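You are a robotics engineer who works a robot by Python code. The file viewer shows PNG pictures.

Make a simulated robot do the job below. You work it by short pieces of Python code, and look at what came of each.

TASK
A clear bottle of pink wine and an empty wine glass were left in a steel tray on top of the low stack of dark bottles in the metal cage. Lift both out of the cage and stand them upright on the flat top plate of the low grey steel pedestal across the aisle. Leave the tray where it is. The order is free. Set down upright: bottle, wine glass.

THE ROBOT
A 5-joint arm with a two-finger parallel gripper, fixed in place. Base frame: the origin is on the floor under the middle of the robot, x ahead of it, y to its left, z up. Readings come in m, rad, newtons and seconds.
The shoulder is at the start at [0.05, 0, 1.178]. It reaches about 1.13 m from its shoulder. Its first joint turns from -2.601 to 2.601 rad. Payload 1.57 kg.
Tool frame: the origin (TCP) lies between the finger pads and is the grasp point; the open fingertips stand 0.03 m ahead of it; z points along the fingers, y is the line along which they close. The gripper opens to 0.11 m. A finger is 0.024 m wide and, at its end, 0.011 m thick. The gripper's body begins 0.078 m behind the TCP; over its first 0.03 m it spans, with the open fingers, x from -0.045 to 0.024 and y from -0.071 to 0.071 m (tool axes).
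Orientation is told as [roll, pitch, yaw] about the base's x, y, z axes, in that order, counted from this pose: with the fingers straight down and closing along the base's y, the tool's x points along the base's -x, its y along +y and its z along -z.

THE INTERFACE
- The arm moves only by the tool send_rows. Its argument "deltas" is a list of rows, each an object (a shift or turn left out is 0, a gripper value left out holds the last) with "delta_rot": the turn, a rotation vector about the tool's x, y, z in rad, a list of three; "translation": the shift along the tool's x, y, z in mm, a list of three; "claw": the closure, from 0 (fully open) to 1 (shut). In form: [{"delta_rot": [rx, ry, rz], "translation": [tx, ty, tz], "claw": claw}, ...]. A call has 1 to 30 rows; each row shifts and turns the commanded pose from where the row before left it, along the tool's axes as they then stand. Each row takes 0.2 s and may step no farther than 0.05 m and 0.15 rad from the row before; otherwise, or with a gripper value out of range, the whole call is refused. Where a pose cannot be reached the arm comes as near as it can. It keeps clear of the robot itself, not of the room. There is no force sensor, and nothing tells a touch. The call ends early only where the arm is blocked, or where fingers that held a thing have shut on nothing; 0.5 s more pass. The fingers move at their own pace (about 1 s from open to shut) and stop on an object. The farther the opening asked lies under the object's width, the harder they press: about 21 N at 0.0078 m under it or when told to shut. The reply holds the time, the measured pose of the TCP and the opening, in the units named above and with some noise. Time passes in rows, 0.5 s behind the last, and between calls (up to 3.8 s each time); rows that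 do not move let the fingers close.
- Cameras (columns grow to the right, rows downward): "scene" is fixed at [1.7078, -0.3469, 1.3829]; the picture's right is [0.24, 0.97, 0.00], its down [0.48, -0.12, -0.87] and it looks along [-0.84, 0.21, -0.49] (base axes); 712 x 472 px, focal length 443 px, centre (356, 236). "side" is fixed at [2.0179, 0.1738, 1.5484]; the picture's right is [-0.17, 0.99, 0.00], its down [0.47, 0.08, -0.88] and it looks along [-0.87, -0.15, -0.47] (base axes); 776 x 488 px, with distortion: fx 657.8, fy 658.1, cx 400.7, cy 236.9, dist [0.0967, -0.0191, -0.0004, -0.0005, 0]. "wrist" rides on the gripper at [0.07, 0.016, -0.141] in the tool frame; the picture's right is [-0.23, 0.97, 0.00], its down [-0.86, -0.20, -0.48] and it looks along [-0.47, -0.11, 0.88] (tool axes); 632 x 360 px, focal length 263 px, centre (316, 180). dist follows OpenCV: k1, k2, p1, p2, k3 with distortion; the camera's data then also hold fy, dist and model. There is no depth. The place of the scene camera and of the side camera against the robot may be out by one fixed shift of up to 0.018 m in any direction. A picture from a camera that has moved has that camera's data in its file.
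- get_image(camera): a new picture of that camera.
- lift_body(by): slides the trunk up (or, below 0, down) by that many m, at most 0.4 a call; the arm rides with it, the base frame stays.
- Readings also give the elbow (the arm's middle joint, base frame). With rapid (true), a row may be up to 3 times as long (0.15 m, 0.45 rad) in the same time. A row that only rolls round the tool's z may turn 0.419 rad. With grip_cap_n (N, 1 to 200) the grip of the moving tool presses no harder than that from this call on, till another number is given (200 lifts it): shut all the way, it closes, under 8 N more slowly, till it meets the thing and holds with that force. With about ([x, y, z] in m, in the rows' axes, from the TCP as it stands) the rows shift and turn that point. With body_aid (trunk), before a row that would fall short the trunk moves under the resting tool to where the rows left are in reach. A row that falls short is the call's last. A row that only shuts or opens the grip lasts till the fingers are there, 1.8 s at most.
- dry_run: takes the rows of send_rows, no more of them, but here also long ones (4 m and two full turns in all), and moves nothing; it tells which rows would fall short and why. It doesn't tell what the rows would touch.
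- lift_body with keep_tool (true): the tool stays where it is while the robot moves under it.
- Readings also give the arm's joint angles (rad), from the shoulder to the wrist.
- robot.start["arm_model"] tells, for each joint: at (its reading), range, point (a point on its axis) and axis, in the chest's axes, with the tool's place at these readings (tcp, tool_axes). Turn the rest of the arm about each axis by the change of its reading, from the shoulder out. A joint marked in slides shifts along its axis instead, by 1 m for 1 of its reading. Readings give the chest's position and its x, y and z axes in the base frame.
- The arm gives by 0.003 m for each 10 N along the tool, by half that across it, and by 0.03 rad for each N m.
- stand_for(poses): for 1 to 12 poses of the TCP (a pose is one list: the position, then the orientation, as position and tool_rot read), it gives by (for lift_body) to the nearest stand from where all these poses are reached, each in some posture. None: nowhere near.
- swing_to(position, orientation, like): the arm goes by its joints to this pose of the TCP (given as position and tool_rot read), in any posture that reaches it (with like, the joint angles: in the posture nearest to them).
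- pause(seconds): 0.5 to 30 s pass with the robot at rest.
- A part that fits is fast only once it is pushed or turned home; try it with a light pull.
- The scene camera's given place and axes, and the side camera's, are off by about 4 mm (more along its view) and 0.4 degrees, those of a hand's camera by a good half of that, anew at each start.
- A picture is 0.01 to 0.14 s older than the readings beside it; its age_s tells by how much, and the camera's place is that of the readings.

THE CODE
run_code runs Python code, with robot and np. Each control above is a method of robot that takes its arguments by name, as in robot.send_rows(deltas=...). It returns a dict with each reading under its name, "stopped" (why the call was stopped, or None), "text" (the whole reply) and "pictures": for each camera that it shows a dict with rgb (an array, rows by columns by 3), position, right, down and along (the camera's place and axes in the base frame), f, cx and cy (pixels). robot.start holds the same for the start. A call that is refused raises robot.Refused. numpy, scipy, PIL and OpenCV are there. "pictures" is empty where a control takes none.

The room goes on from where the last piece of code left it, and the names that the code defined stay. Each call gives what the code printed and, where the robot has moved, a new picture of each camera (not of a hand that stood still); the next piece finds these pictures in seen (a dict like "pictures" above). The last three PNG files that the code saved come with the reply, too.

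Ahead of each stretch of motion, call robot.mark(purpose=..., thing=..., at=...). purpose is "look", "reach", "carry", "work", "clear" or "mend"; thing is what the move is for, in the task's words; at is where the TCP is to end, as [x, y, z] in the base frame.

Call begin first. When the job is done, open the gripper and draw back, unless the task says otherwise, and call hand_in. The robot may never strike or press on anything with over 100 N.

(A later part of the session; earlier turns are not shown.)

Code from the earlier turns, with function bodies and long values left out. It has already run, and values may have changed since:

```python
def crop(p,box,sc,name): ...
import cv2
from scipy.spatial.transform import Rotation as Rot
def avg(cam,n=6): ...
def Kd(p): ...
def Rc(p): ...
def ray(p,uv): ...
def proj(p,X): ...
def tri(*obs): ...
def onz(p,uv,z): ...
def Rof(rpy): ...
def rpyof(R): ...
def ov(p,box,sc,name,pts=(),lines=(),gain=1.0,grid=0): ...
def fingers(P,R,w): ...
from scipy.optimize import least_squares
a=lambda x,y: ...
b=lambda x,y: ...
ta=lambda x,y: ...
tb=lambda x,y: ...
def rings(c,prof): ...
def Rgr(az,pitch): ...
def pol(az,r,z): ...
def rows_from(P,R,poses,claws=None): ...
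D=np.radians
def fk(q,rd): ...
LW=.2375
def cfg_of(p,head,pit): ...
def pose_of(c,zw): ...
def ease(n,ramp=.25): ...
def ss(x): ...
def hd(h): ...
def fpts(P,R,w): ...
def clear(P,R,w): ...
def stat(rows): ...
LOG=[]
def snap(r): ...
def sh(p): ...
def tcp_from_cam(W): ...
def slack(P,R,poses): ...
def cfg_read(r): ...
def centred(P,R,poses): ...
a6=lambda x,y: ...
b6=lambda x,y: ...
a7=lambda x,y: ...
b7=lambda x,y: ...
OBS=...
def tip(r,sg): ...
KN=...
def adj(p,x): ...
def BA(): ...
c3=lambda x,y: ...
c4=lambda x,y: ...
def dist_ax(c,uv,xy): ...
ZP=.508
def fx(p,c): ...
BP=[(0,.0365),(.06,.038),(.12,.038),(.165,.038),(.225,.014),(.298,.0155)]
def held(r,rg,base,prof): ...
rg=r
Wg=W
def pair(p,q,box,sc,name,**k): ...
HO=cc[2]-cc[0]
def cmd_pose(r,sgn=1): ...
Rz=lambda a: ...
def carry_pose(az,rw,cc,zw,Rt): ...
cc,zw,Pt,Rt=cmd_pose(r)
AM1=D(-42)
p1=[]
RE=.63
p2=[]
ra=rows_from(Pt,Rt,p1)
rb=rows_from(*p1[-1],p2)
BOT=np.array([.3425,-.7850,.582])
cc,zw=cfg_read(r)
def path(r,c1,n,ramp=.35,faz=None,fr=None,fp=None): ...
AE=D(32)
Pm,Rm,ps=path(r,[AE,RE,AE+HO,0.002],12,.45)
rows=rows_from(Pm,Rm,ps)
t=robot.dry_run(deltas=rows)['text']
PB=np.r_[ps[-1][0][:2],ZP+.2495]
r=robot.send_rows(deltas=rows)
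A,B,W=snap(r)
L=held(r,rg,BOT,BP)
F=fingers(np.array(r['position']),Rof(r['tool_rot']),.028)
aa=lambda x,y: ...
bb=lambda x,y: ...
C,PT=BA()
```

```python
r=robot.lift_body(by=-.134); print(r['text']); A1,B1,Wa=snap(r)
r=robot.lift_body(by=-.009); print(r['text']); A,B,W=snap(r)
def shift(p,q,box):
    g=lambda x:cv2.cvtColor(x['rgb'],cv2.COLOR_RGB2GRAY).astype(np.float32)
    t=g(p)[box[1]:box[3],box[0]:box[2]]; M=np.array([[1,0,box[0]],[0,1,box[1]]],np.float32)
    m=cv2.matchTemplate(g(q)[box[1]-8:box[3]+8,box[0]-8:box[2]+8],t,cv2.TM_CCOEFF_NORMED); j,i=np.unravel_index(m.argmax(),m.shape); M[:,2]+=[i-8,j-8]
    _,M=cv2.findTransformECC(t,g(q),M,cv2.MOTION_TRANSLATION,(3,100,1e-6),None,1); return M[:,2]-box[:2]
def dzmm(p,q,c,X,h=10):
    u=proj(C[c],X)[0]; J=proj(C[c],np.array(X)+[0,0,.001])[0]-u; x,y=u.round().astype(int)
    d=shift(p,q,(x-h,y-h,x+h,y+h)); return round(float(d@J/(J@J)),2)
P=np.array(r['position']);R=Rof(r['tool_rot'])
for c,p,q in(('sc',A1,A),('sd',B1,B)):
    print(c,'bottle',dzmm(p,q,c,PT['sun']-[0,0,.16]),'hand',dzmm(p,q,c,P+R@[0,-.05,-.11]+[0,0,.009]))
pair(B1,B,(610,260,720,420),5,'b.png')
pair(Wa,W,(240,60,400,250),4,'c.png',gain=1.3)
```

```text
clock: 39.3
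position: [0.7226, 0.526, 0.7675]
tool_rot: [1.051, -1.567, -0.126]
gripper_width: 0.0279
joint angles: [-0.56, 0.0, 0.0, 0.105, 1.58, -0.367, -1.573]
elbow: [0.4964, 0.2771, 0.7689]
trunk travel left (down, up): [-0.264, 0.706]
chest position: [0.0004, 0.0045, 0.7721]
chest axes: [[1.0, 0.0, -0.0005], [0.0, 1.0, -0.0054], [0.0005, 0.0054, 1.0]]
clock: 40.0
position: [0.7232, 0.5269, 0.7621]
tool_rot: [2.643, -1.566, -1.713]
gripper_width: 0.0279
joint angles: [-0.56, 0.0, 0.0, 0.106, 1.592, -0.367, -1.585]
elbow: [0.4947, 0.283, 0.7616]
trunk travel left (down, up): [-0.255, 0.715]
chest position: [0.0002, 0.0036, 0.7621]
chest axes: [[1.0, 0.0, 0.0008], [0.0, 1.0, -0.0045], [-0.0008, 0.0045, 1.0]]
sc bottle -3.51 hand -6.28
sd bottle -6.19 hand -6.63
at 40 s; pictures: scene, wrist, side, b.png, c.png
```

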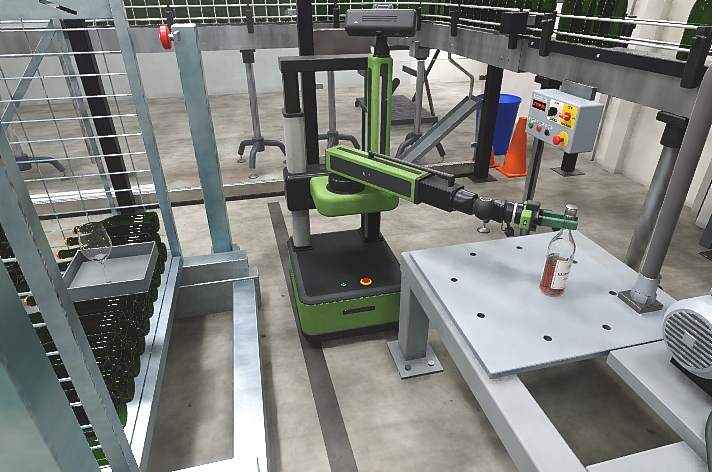

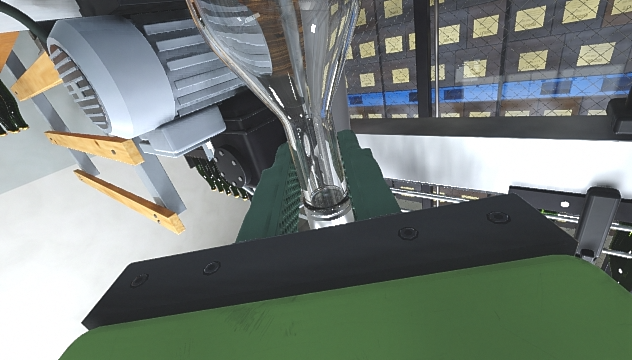

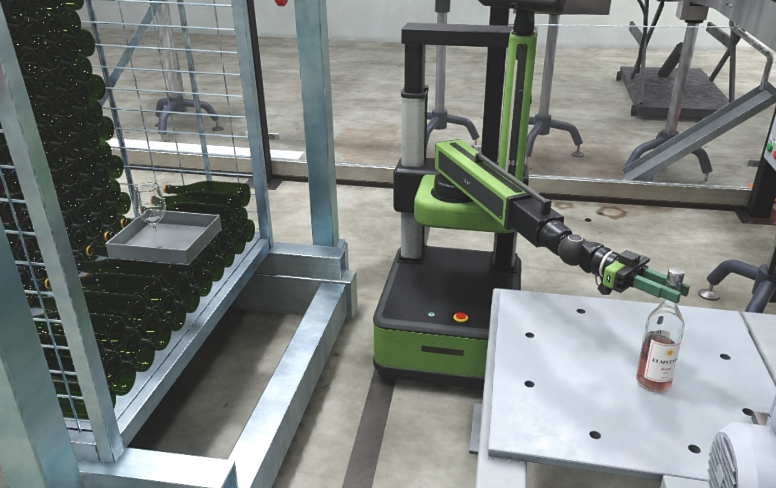

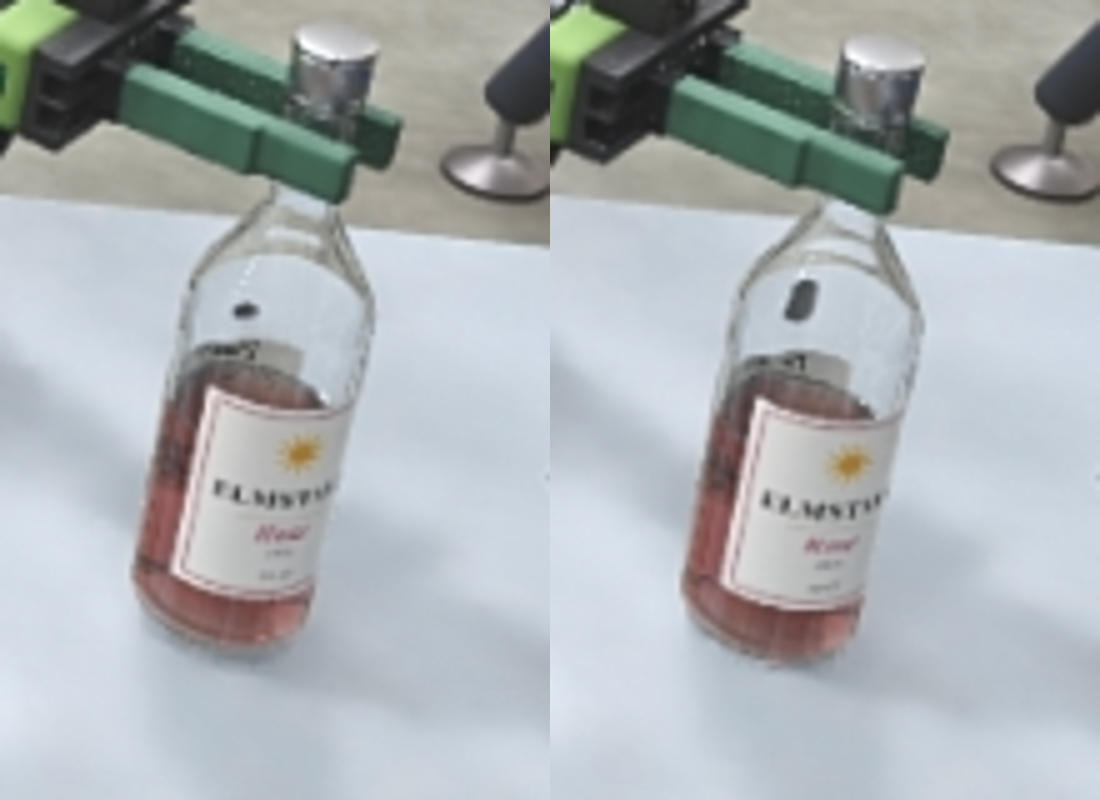

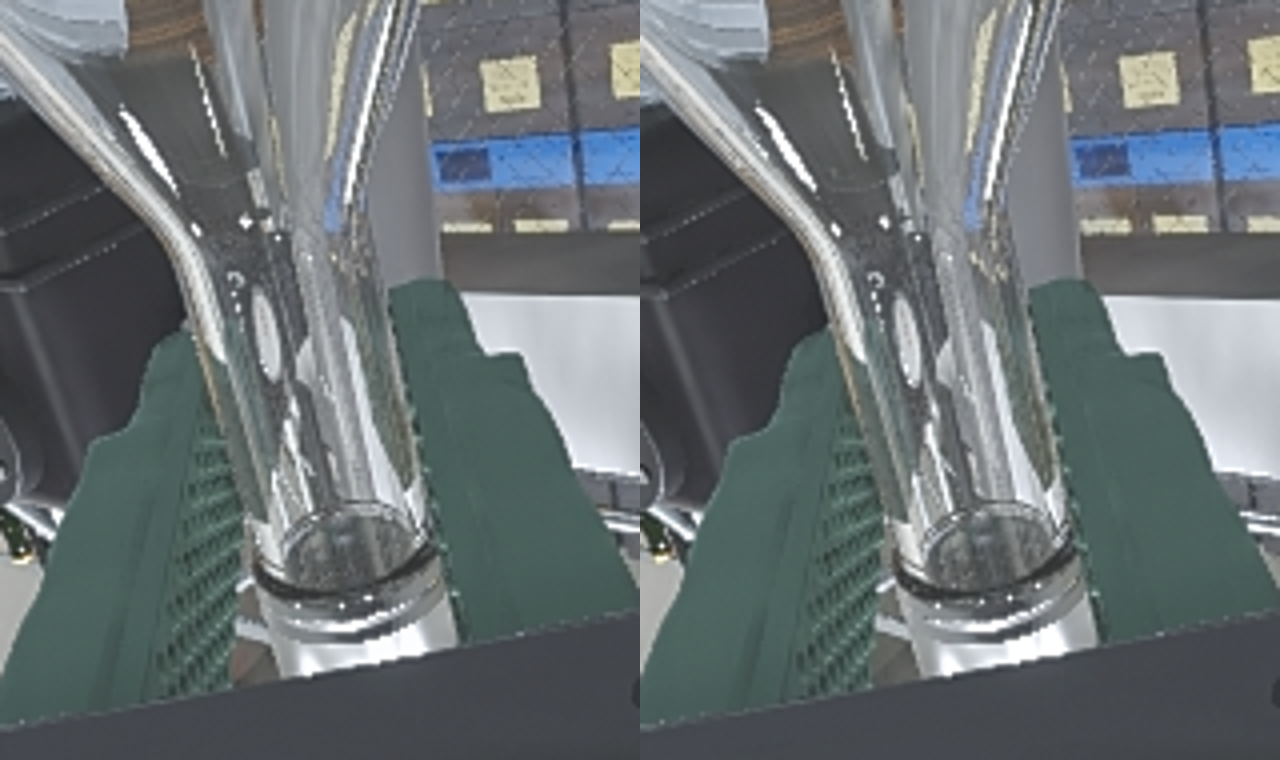

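```python
def in_tool(W,r,uv,z=0):
    o,v=ray(W,uv);P,R=np.array(r['position']),Rof(r['tool_rot']);o=R.T@(o-P);v=R.T@v;return o+v*(z-o[2])/v[2]
print(in_tool(Wg,rg,(200+452/5,40+535/5)),in_tool(Wg,rg,(200+690/5,40+485/5)))
GL=np.array([.4535,-.8235,.582])
GP=[(0,.038),(.011,.005),(.083,.005),(.1,.022),(.11,.032),(.12,.037),(.13,.0395),(.14,.04),(.15,.0395),(.17,.036),(.203,.031)]
L=rings(GL,GP)
ov(LOG[4][3],(340,0,470,160),6,'a.png',lines=L,gain=1.2)
ov(LOG[3][3],(350,60,480,220),6,'b.png',lines=L,gain=1.2)
ov(C['w1'],(110,110,240,270),6,'c.png',lines=L,gain=1.5)
```

```text
[ 0.0202 -0.0111  0.    ] [0.0199 0.0166 0.    ]
at 40 s; pictures: a.png, b.png, c.png
```

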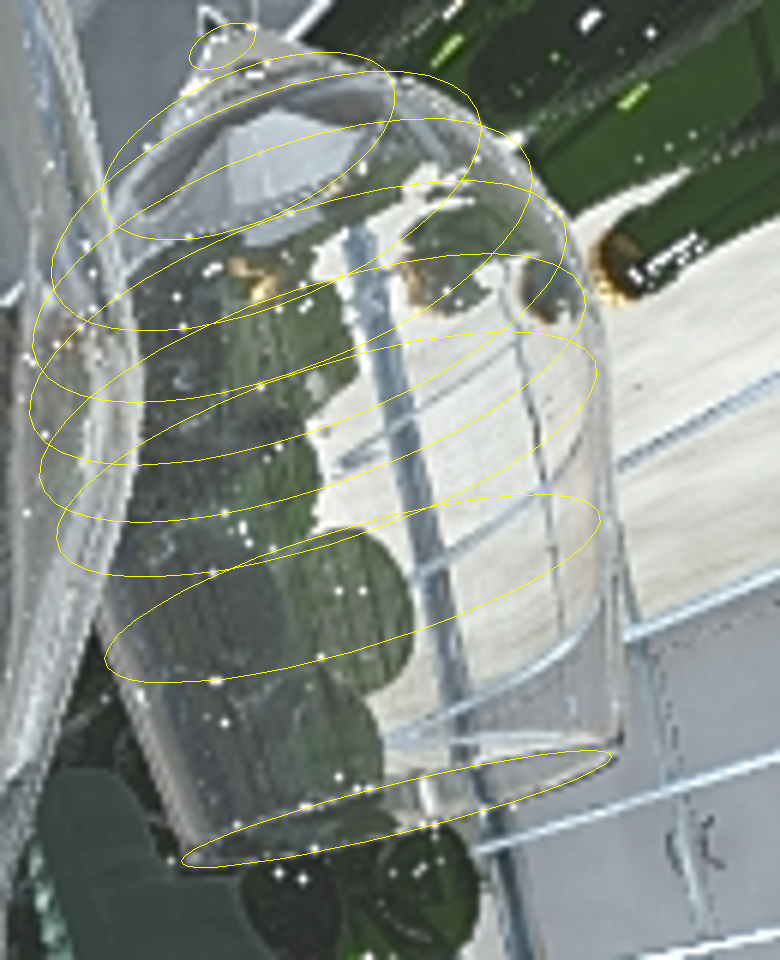

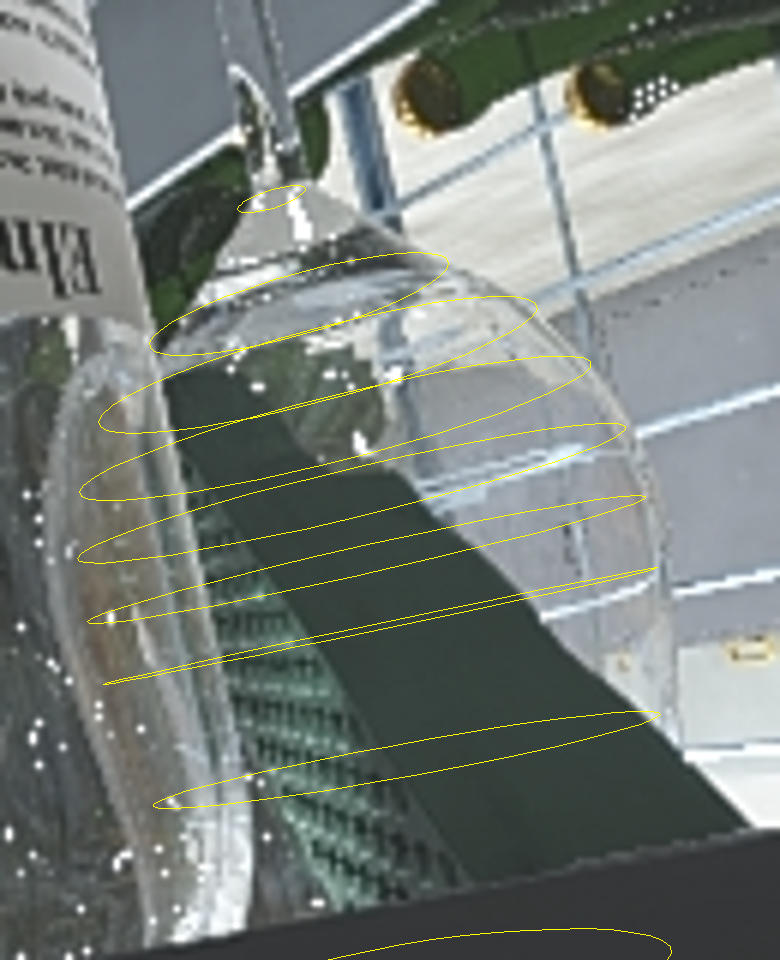

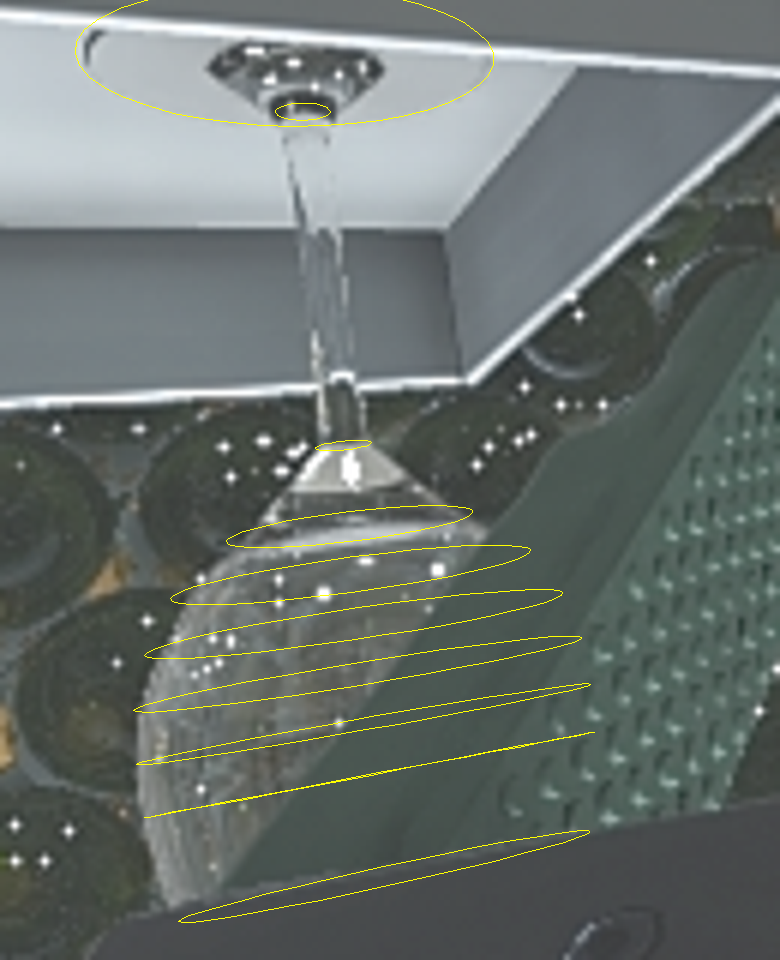

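```python
BPL=np.array([.7245,.529]); TR_PLATE=.2562; TR_TRAY=.323
cc,zw=cfg_read(r)
Pm,Rm,ps=path(r,[D(5),.53,D(5)+HO,D(2)],16,.35,faz=lambda t:ss((t-.06)/.94*.5)*2 if False else max(0,(t-.06)/.94)**1.5,fr=lambda t:1-(1-t)**6,fp=lambda t:t**3)
cl=[round((np.hypot(*(fpts(p,q,w)[:,:2]-BPL).T)-.016).min(),3) for (p,q) in ps for w in (.075,)]
cl2=[round((np.hypot(*(fpts(p,q,.11)[:,:2]-BPL).T)-.016).min(),3) for (p,q) in ps]
rows=rows_from(Pm,Rm,ps,[0]*len(ps)); print(stat(rows),np.array(cl),np.array(cl2))
centred(Pm,Rm,ps); print(robot.dry_run(deltas=rows)['text'])
```

```text
(np.float64(40.344404543427615), np.float64(0.053139983885736285)) [0.019 0.013 0.014 0.033 0.049 0.055 0.066 0.083 0.108 0.141 0.179 0.219
 0.256 0.286 0.306 0.313] [0.037 0.031 0.029 0.045 0.059 0.059 0.065 0.076 0.098 0.128 0.164 0.203
 0.239 0.269 0.289 0.296]
slack -5.5 1.0
every row is in reach
at 40 s; pictures: scene, wrist, side
```

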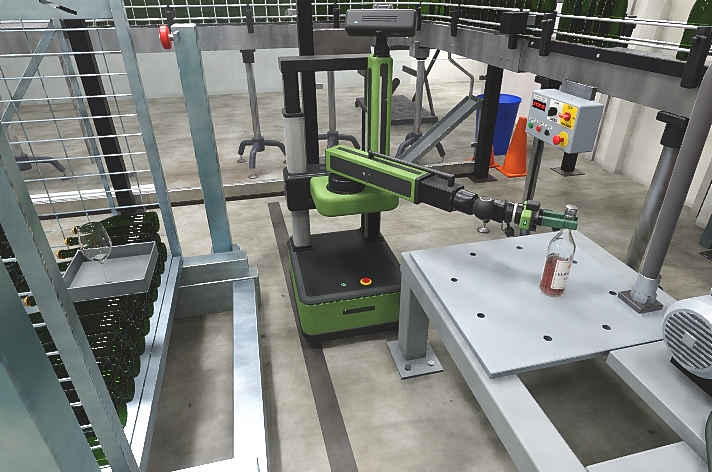

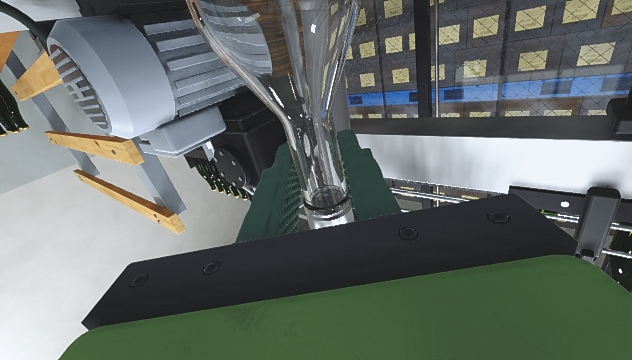

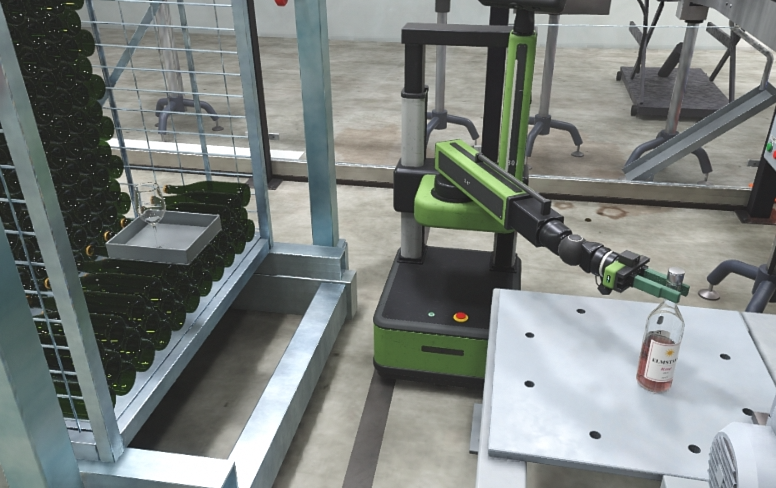

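```python
robot.mark(purpose='clear',thing='bottle of pink wine',at=ps[-1][0].tolist())
Bp=B
r=robot.send_rows(deltas=[{'claw':.2}]+rows); print(r['text'])
A,B,W=snap(r)
print('bottle moved px',shift(Bp,B,(645,342,675,380)))
HG=D(-52); ZGG=.716; zwg=.255-.0005+.5087; PG=np.arcsin((zwg-ZGG)/LW)
pre=np.r_[GL[:2],ZGG]-.125*hd(HG); cg=cfg_of(pre,HG,PG); print(cg,np.degrees(PG))
def joints(c):
    R=Rz(-c[0])@Rgr(c[2],c[3]); 
    f=lambda q:Rot.from_matrix((Rot.from_rotvec([q[0],0,0]).as_matrix()@Rgr(0,-q[1])@Rot.from_rotvec([0,0,q[2]]).as_matrix()).T@R).as_rotvec()
    q=least_squares(f,[1,-.35,-1]).x; return np.array([-c[0],0,0,c[1]-.5178,*q])
qg=joints(cg); print(qg,joints(cfg_read(r)[0]))
qa=np.array(r['joint angles'])
print(np.min([clear(*fk(qa+(qg-qa)*t,r),.11)[1:] for t in np.linspace(0,1,200)],0))
print(robot.stand_for(poses=[pre.tolist()+rpyof(Rgr(HG,PG)).tolist()])['text'])
```

```text
clock: 44.8
position: [0.7889, 0.1511, 0.7526]
tool_rot: [-0.254, -1.539, 0.716]
gripper_width: 0.1097
joint angles: [-0.079, 0.0, 0.0, 0.007, 1.494, -0.382, -1.503]
elbow: [0.4772, 0.0308, 0.7613]
joints allow a turn about the tool's z of: [4.363, -1.396]
trunk travel left (down, up): [-0.255, 0.715]
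chest position: [0.001, 0.0028, 0.7592]
chest axes: [[1.0, 0.0, 0.0001], [0.0, 1.0, -0.0049], [-0.0001, 0.0049, 1.0]]
bottle moved px [0.3828 0.3212]
[-1.2445  0.5717 -0.9076  0.2001] 11.463102716273019
[ 1.2445  0.      0.      0.0539  1.0206 -0.3899 -1.0548] [-0.0859  0.      0.      0.0105  1.4872 -0.3772 -1.493 ]
[0.0317 0.0333]
by: 0.0
at 45 s; pictures: scene, wrist, side
```

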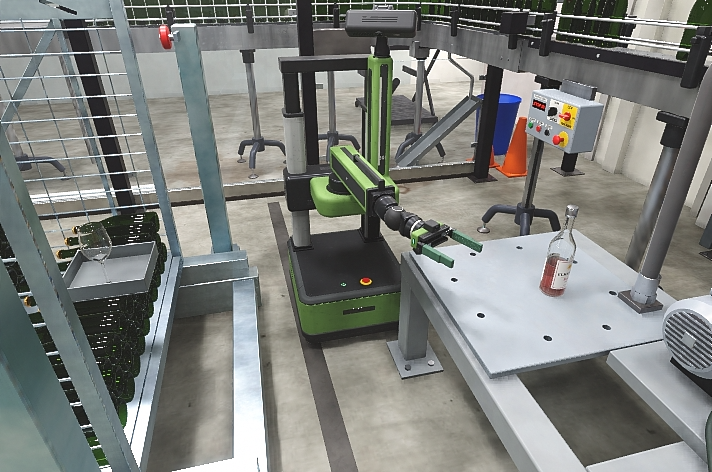

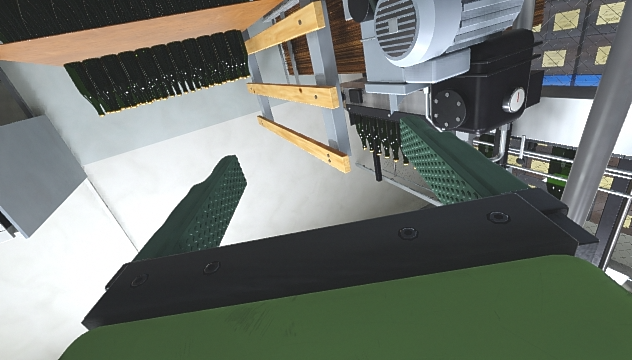

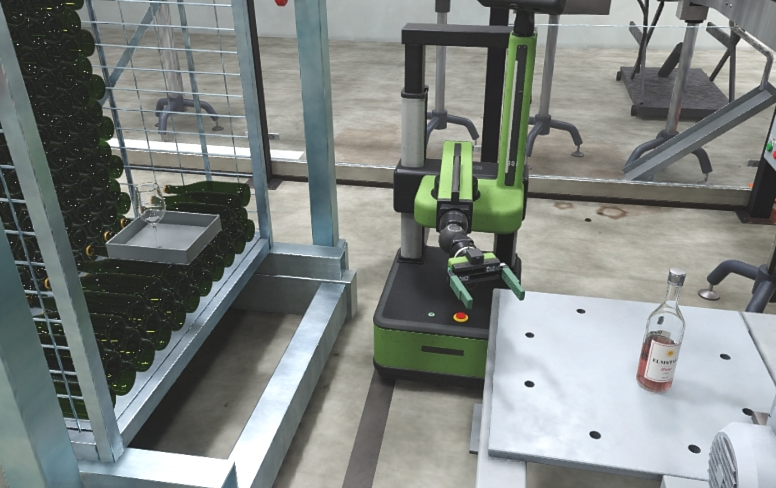

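```python
pre=np.r_[GL[:2],ZGG]-.135*hd(HG); qg=joints(cfg_of(pre,HG,PG))
robot.mark(purpose='reach',thing='wine glass',at=[float(GL[0]),float(GL[1]),ZGG])
r=robot.swing_to(position=pre.tolist(),orientation=rpyof(Rgr(HG,PG)).tolist(),like=qg.tolist()); print(r['text'],pre)
A,B,W=snap(r); W4=W; r4=r
L=rings(GL,GP); F=fingers(np.array(r['position']),Rof(r['tool_rot']),.11)
ov(fx(A,'sc'),(60,190,240,310),6,'a.png',lines=F,gain=1.3)
ov(fx(B,'sd'),(110,160,310,285),6,'b.png',lines=F+L,gain=1.3)
ov(W,(190,0,450,240),4,'c.png',lines=L,gain=1.3)
```

```text
clock: 48.6
position: [0.369, -0.7162, 0.7169]
tool_rot: [-0.008, -1.372, -0.9]
gripper_width: 0.1097
joint angles: [1.253, 0.0, 0.0, 0.045, 1.03, -0.4, -1.063]
elbow: [0.1944, -0.4423, 0.7598]
trunk travel left (down, up): [-0.255, 0.715]
chest position: [0.001, 0.0028, 0.7597]
chest axes: [[1.0, 0.0, 0.0002], [0.0, 1.0, -0.0049], [-0.0002, 0.0049, 1.0]] [ 0.3704 -0.7171  0.716 ]
at 49 s; pictures: scene, wrist, side, a.png, b.png, c.png
```

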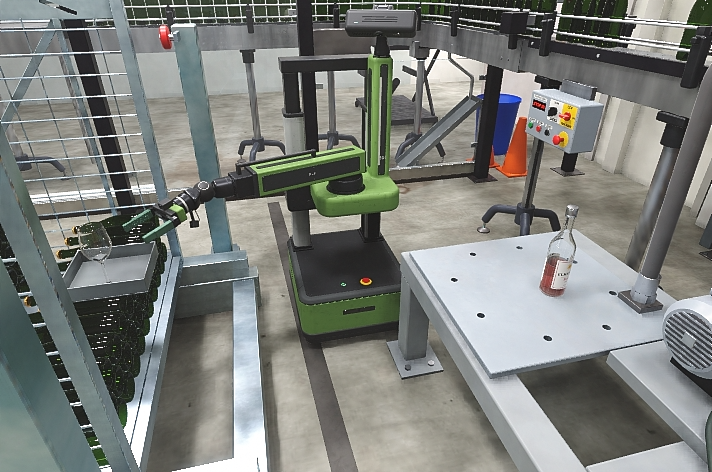

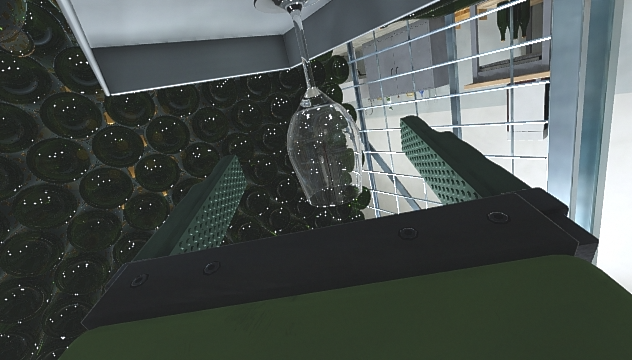

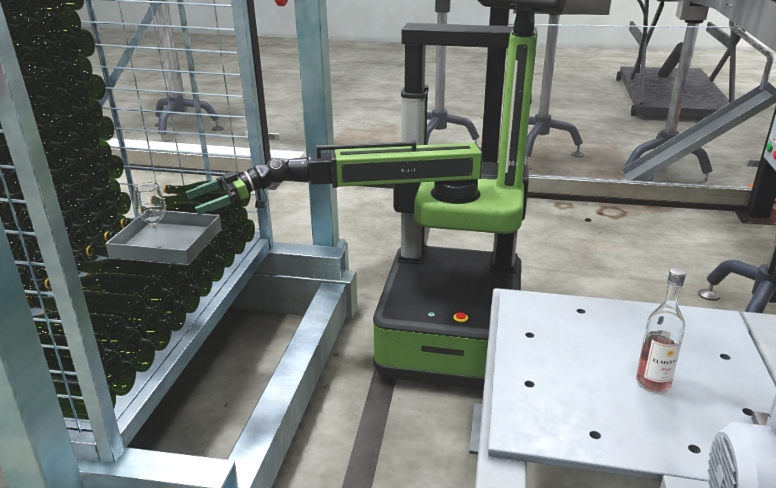

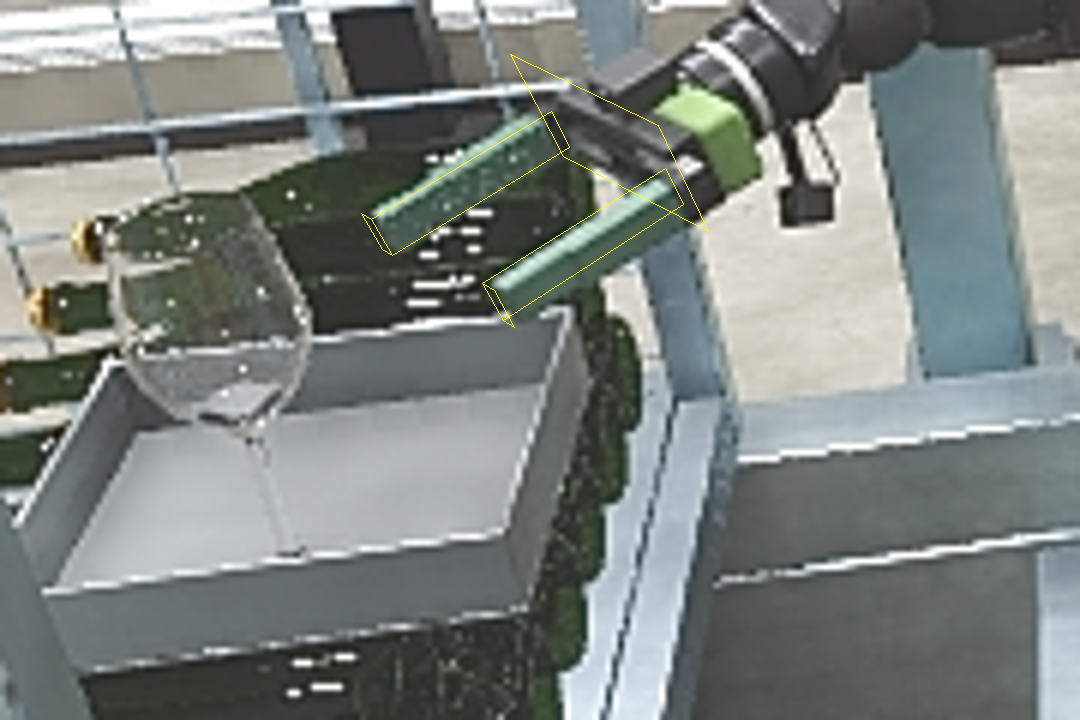

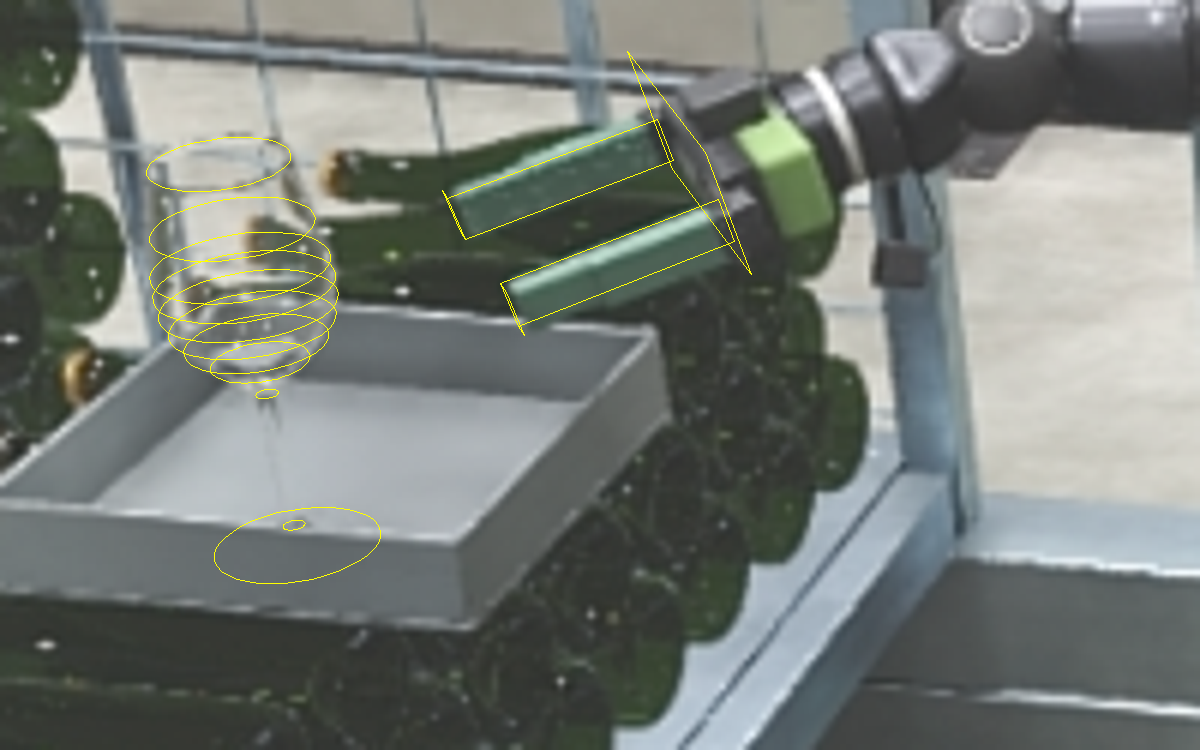

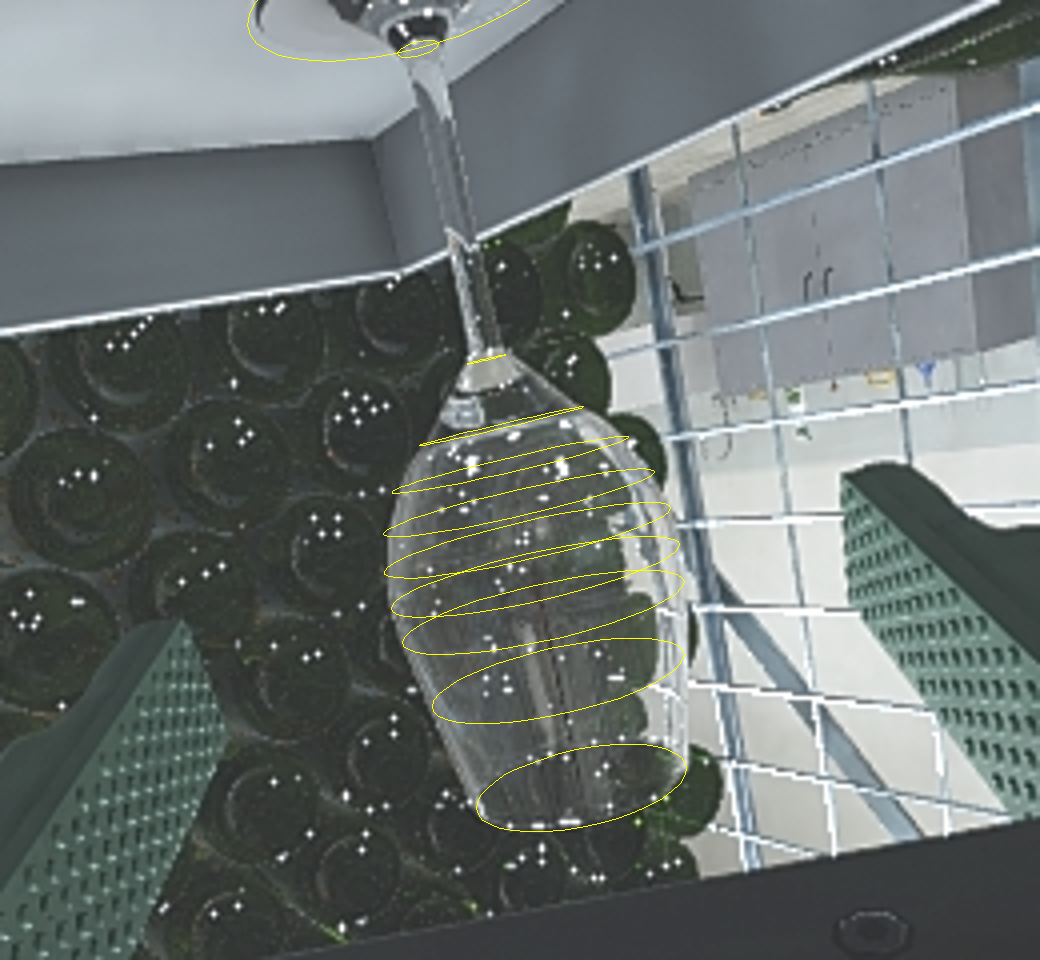

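```python
Pm,Rm=np.array(r['position']),Rof(r['tool_rot']); Rcmd=Rgr(HG,PG)
tgt=np.r_[GL[:2]-.0018*Rcmd[:2,1],Pm[2]]
ps=[(Pm+(tgt-Pm)*t,Rcmd) for t in ease(8,.4)]
rows=rows_from(Pm,Rcmd,ps); t=robot.dry_run(deltas=rows)['text']; print(stat(rows),t); assert t.startswith('every')
robot.mark(purpose='reach',thing='wine glass',at=tgt.tolist())
r=robot.send_rows(deltas=rows); print(r['text'])
A,B,W=snap(r)
P,R=np.array(r['position']),Rof(r['tool_rot'])
L=rings(np.r_[P[:2]+.00275*R[:2,1],.582],GP)
ov(fx(B,'sd'),(100,150,280,285),6,'b.png',gain=1.3)
ov(W,(170,0,480,250),4,'c.png',lines=L,gain=1.3)
```

```text
(np.float64(23.910873176288202), np.float64(0.0)) every row is in reach
clock: 50.7
position: [0.4547, -0.8264, 0.7161]
tool_rot: [-0.011, -1.369, -0.896]
gripper_width: 0.1097
joint angles: [1.189, 0.0, 0.0, 0.176, 0.929, -0.347, -0.956]
elbow: [0.2735, -0.5519, 0.7619]
joints allow a turn about the tool's z of: [3.84, -1.92]
trunk travel left (down, up): [-0.255, 0.715]
chest position: [0.001, 0.0028, 0.7597]
chest axes: [[1.0, 0.0, 0.0002], [0.0, 1.0, -0.0048], [-0.0002, 0.0048, 1.0]]
at 51 s; pictures: scene, wrist, side, b.png, c.png
```

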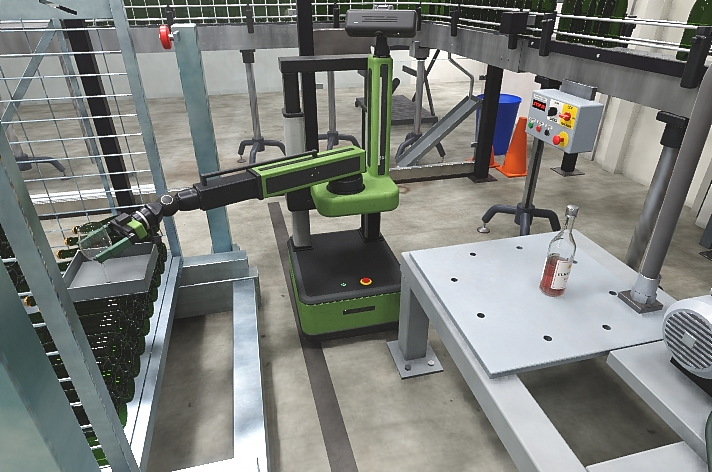

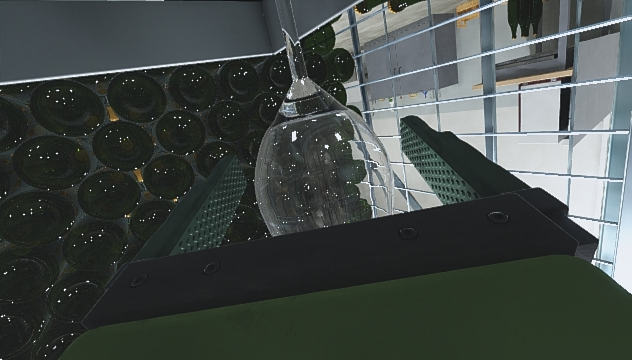

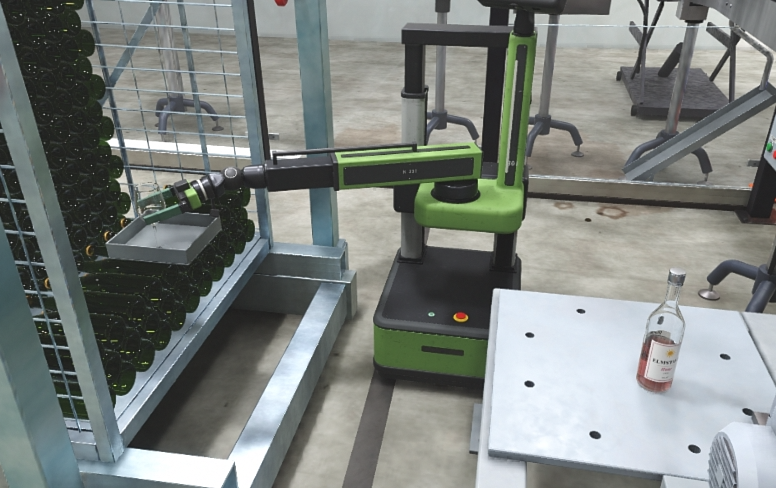

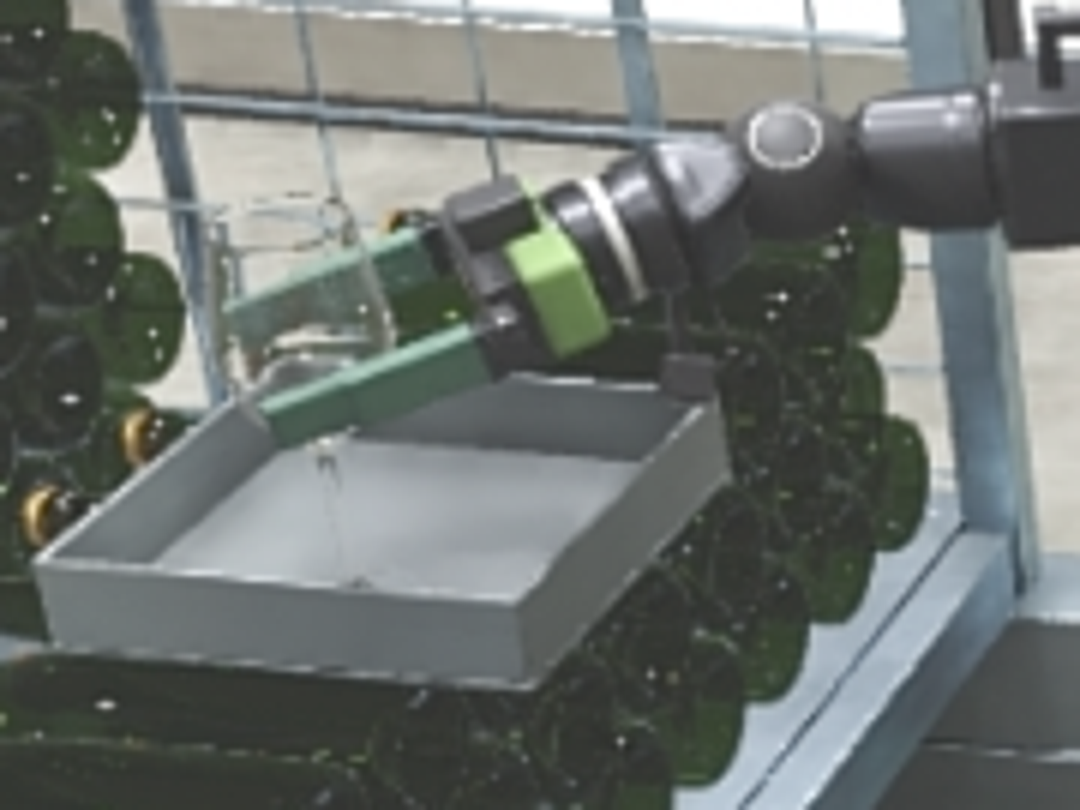

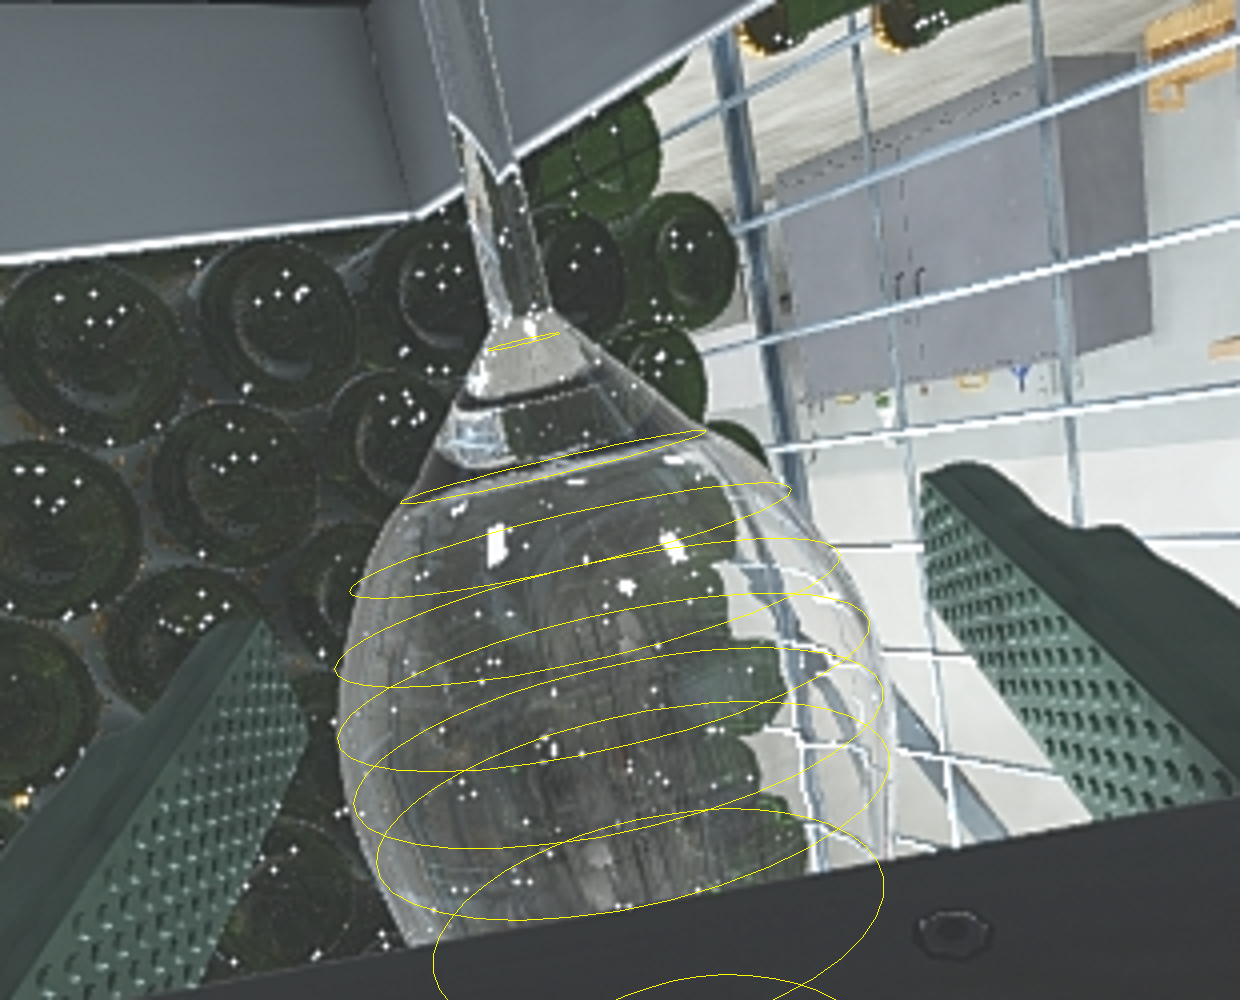

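```python
Wo=W
r=robot.send_rows(deltas=[{'claw':1.0}],grip_cap_n=12); print(r['text']); rg2=r
Ag2,Bg2,Wg2=snap(r); assert .074<r['gripper_width']<.084
PGL=np.array([.775,.385,ZP+.137])
robot.mark(purpose='carry',thing='wine glass',at=PGL.tolist())
r=robot.lift_body(by=.015); print(r['text'])
A,B,W=snap(r)
pair(Bg2,B,(115,165,205,265),7,'b.png',gain=1.3)
pair(Wg2,W,(235,10,415,250),4,'c.png',gain=1.3)
```

```text
clock: 52.5
position: [0.4549, -0.8264, 0.7166]
tool_rot: [-0.013, -1.37, -0.896]
gripper_width: 0.0797
joint angles: [1.187, 0.0, 0.0, 0.176, 0.93, -0.346, -0.958]
elbow: [0.2717, -0.5537, 0.7585]
joints allow a turn about the tool's z of: [3.84, -1.92]
trunk travel left (down, up): [-0.255, 0.715]
chest position: [-0.0005, 0.0043, 0.7597]
chest axes: [[1.0, 0.0, 0.0002], [0.0, 1.0, -0.0049], [-0.0002, 0.0049, 1.0]]
clock: 53.3
position: [0.4536, -0.8262, 0.7309]
tool_rot: [-0.004, -1.369, -0.9]
gripper_width: 0.0797
joint angles: [1.189, 0.0, 0.0, 0.178, 0.93, -0.347, -0.958]
elbow: [0.2727, -0.5555, 0.7747]
trunk travel left (down, up): [-0.27, 0.7]
chest position: [0.0003, 0.0022, 0.7763]
chest axes: [[1.0, 0.0, 0.0001], [0.0, 1.0, -0.0047], [-0.0001, 0.0047, 1.0]]
at 53 s; pictures: scene, wrist, side, b.png, c.png
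```

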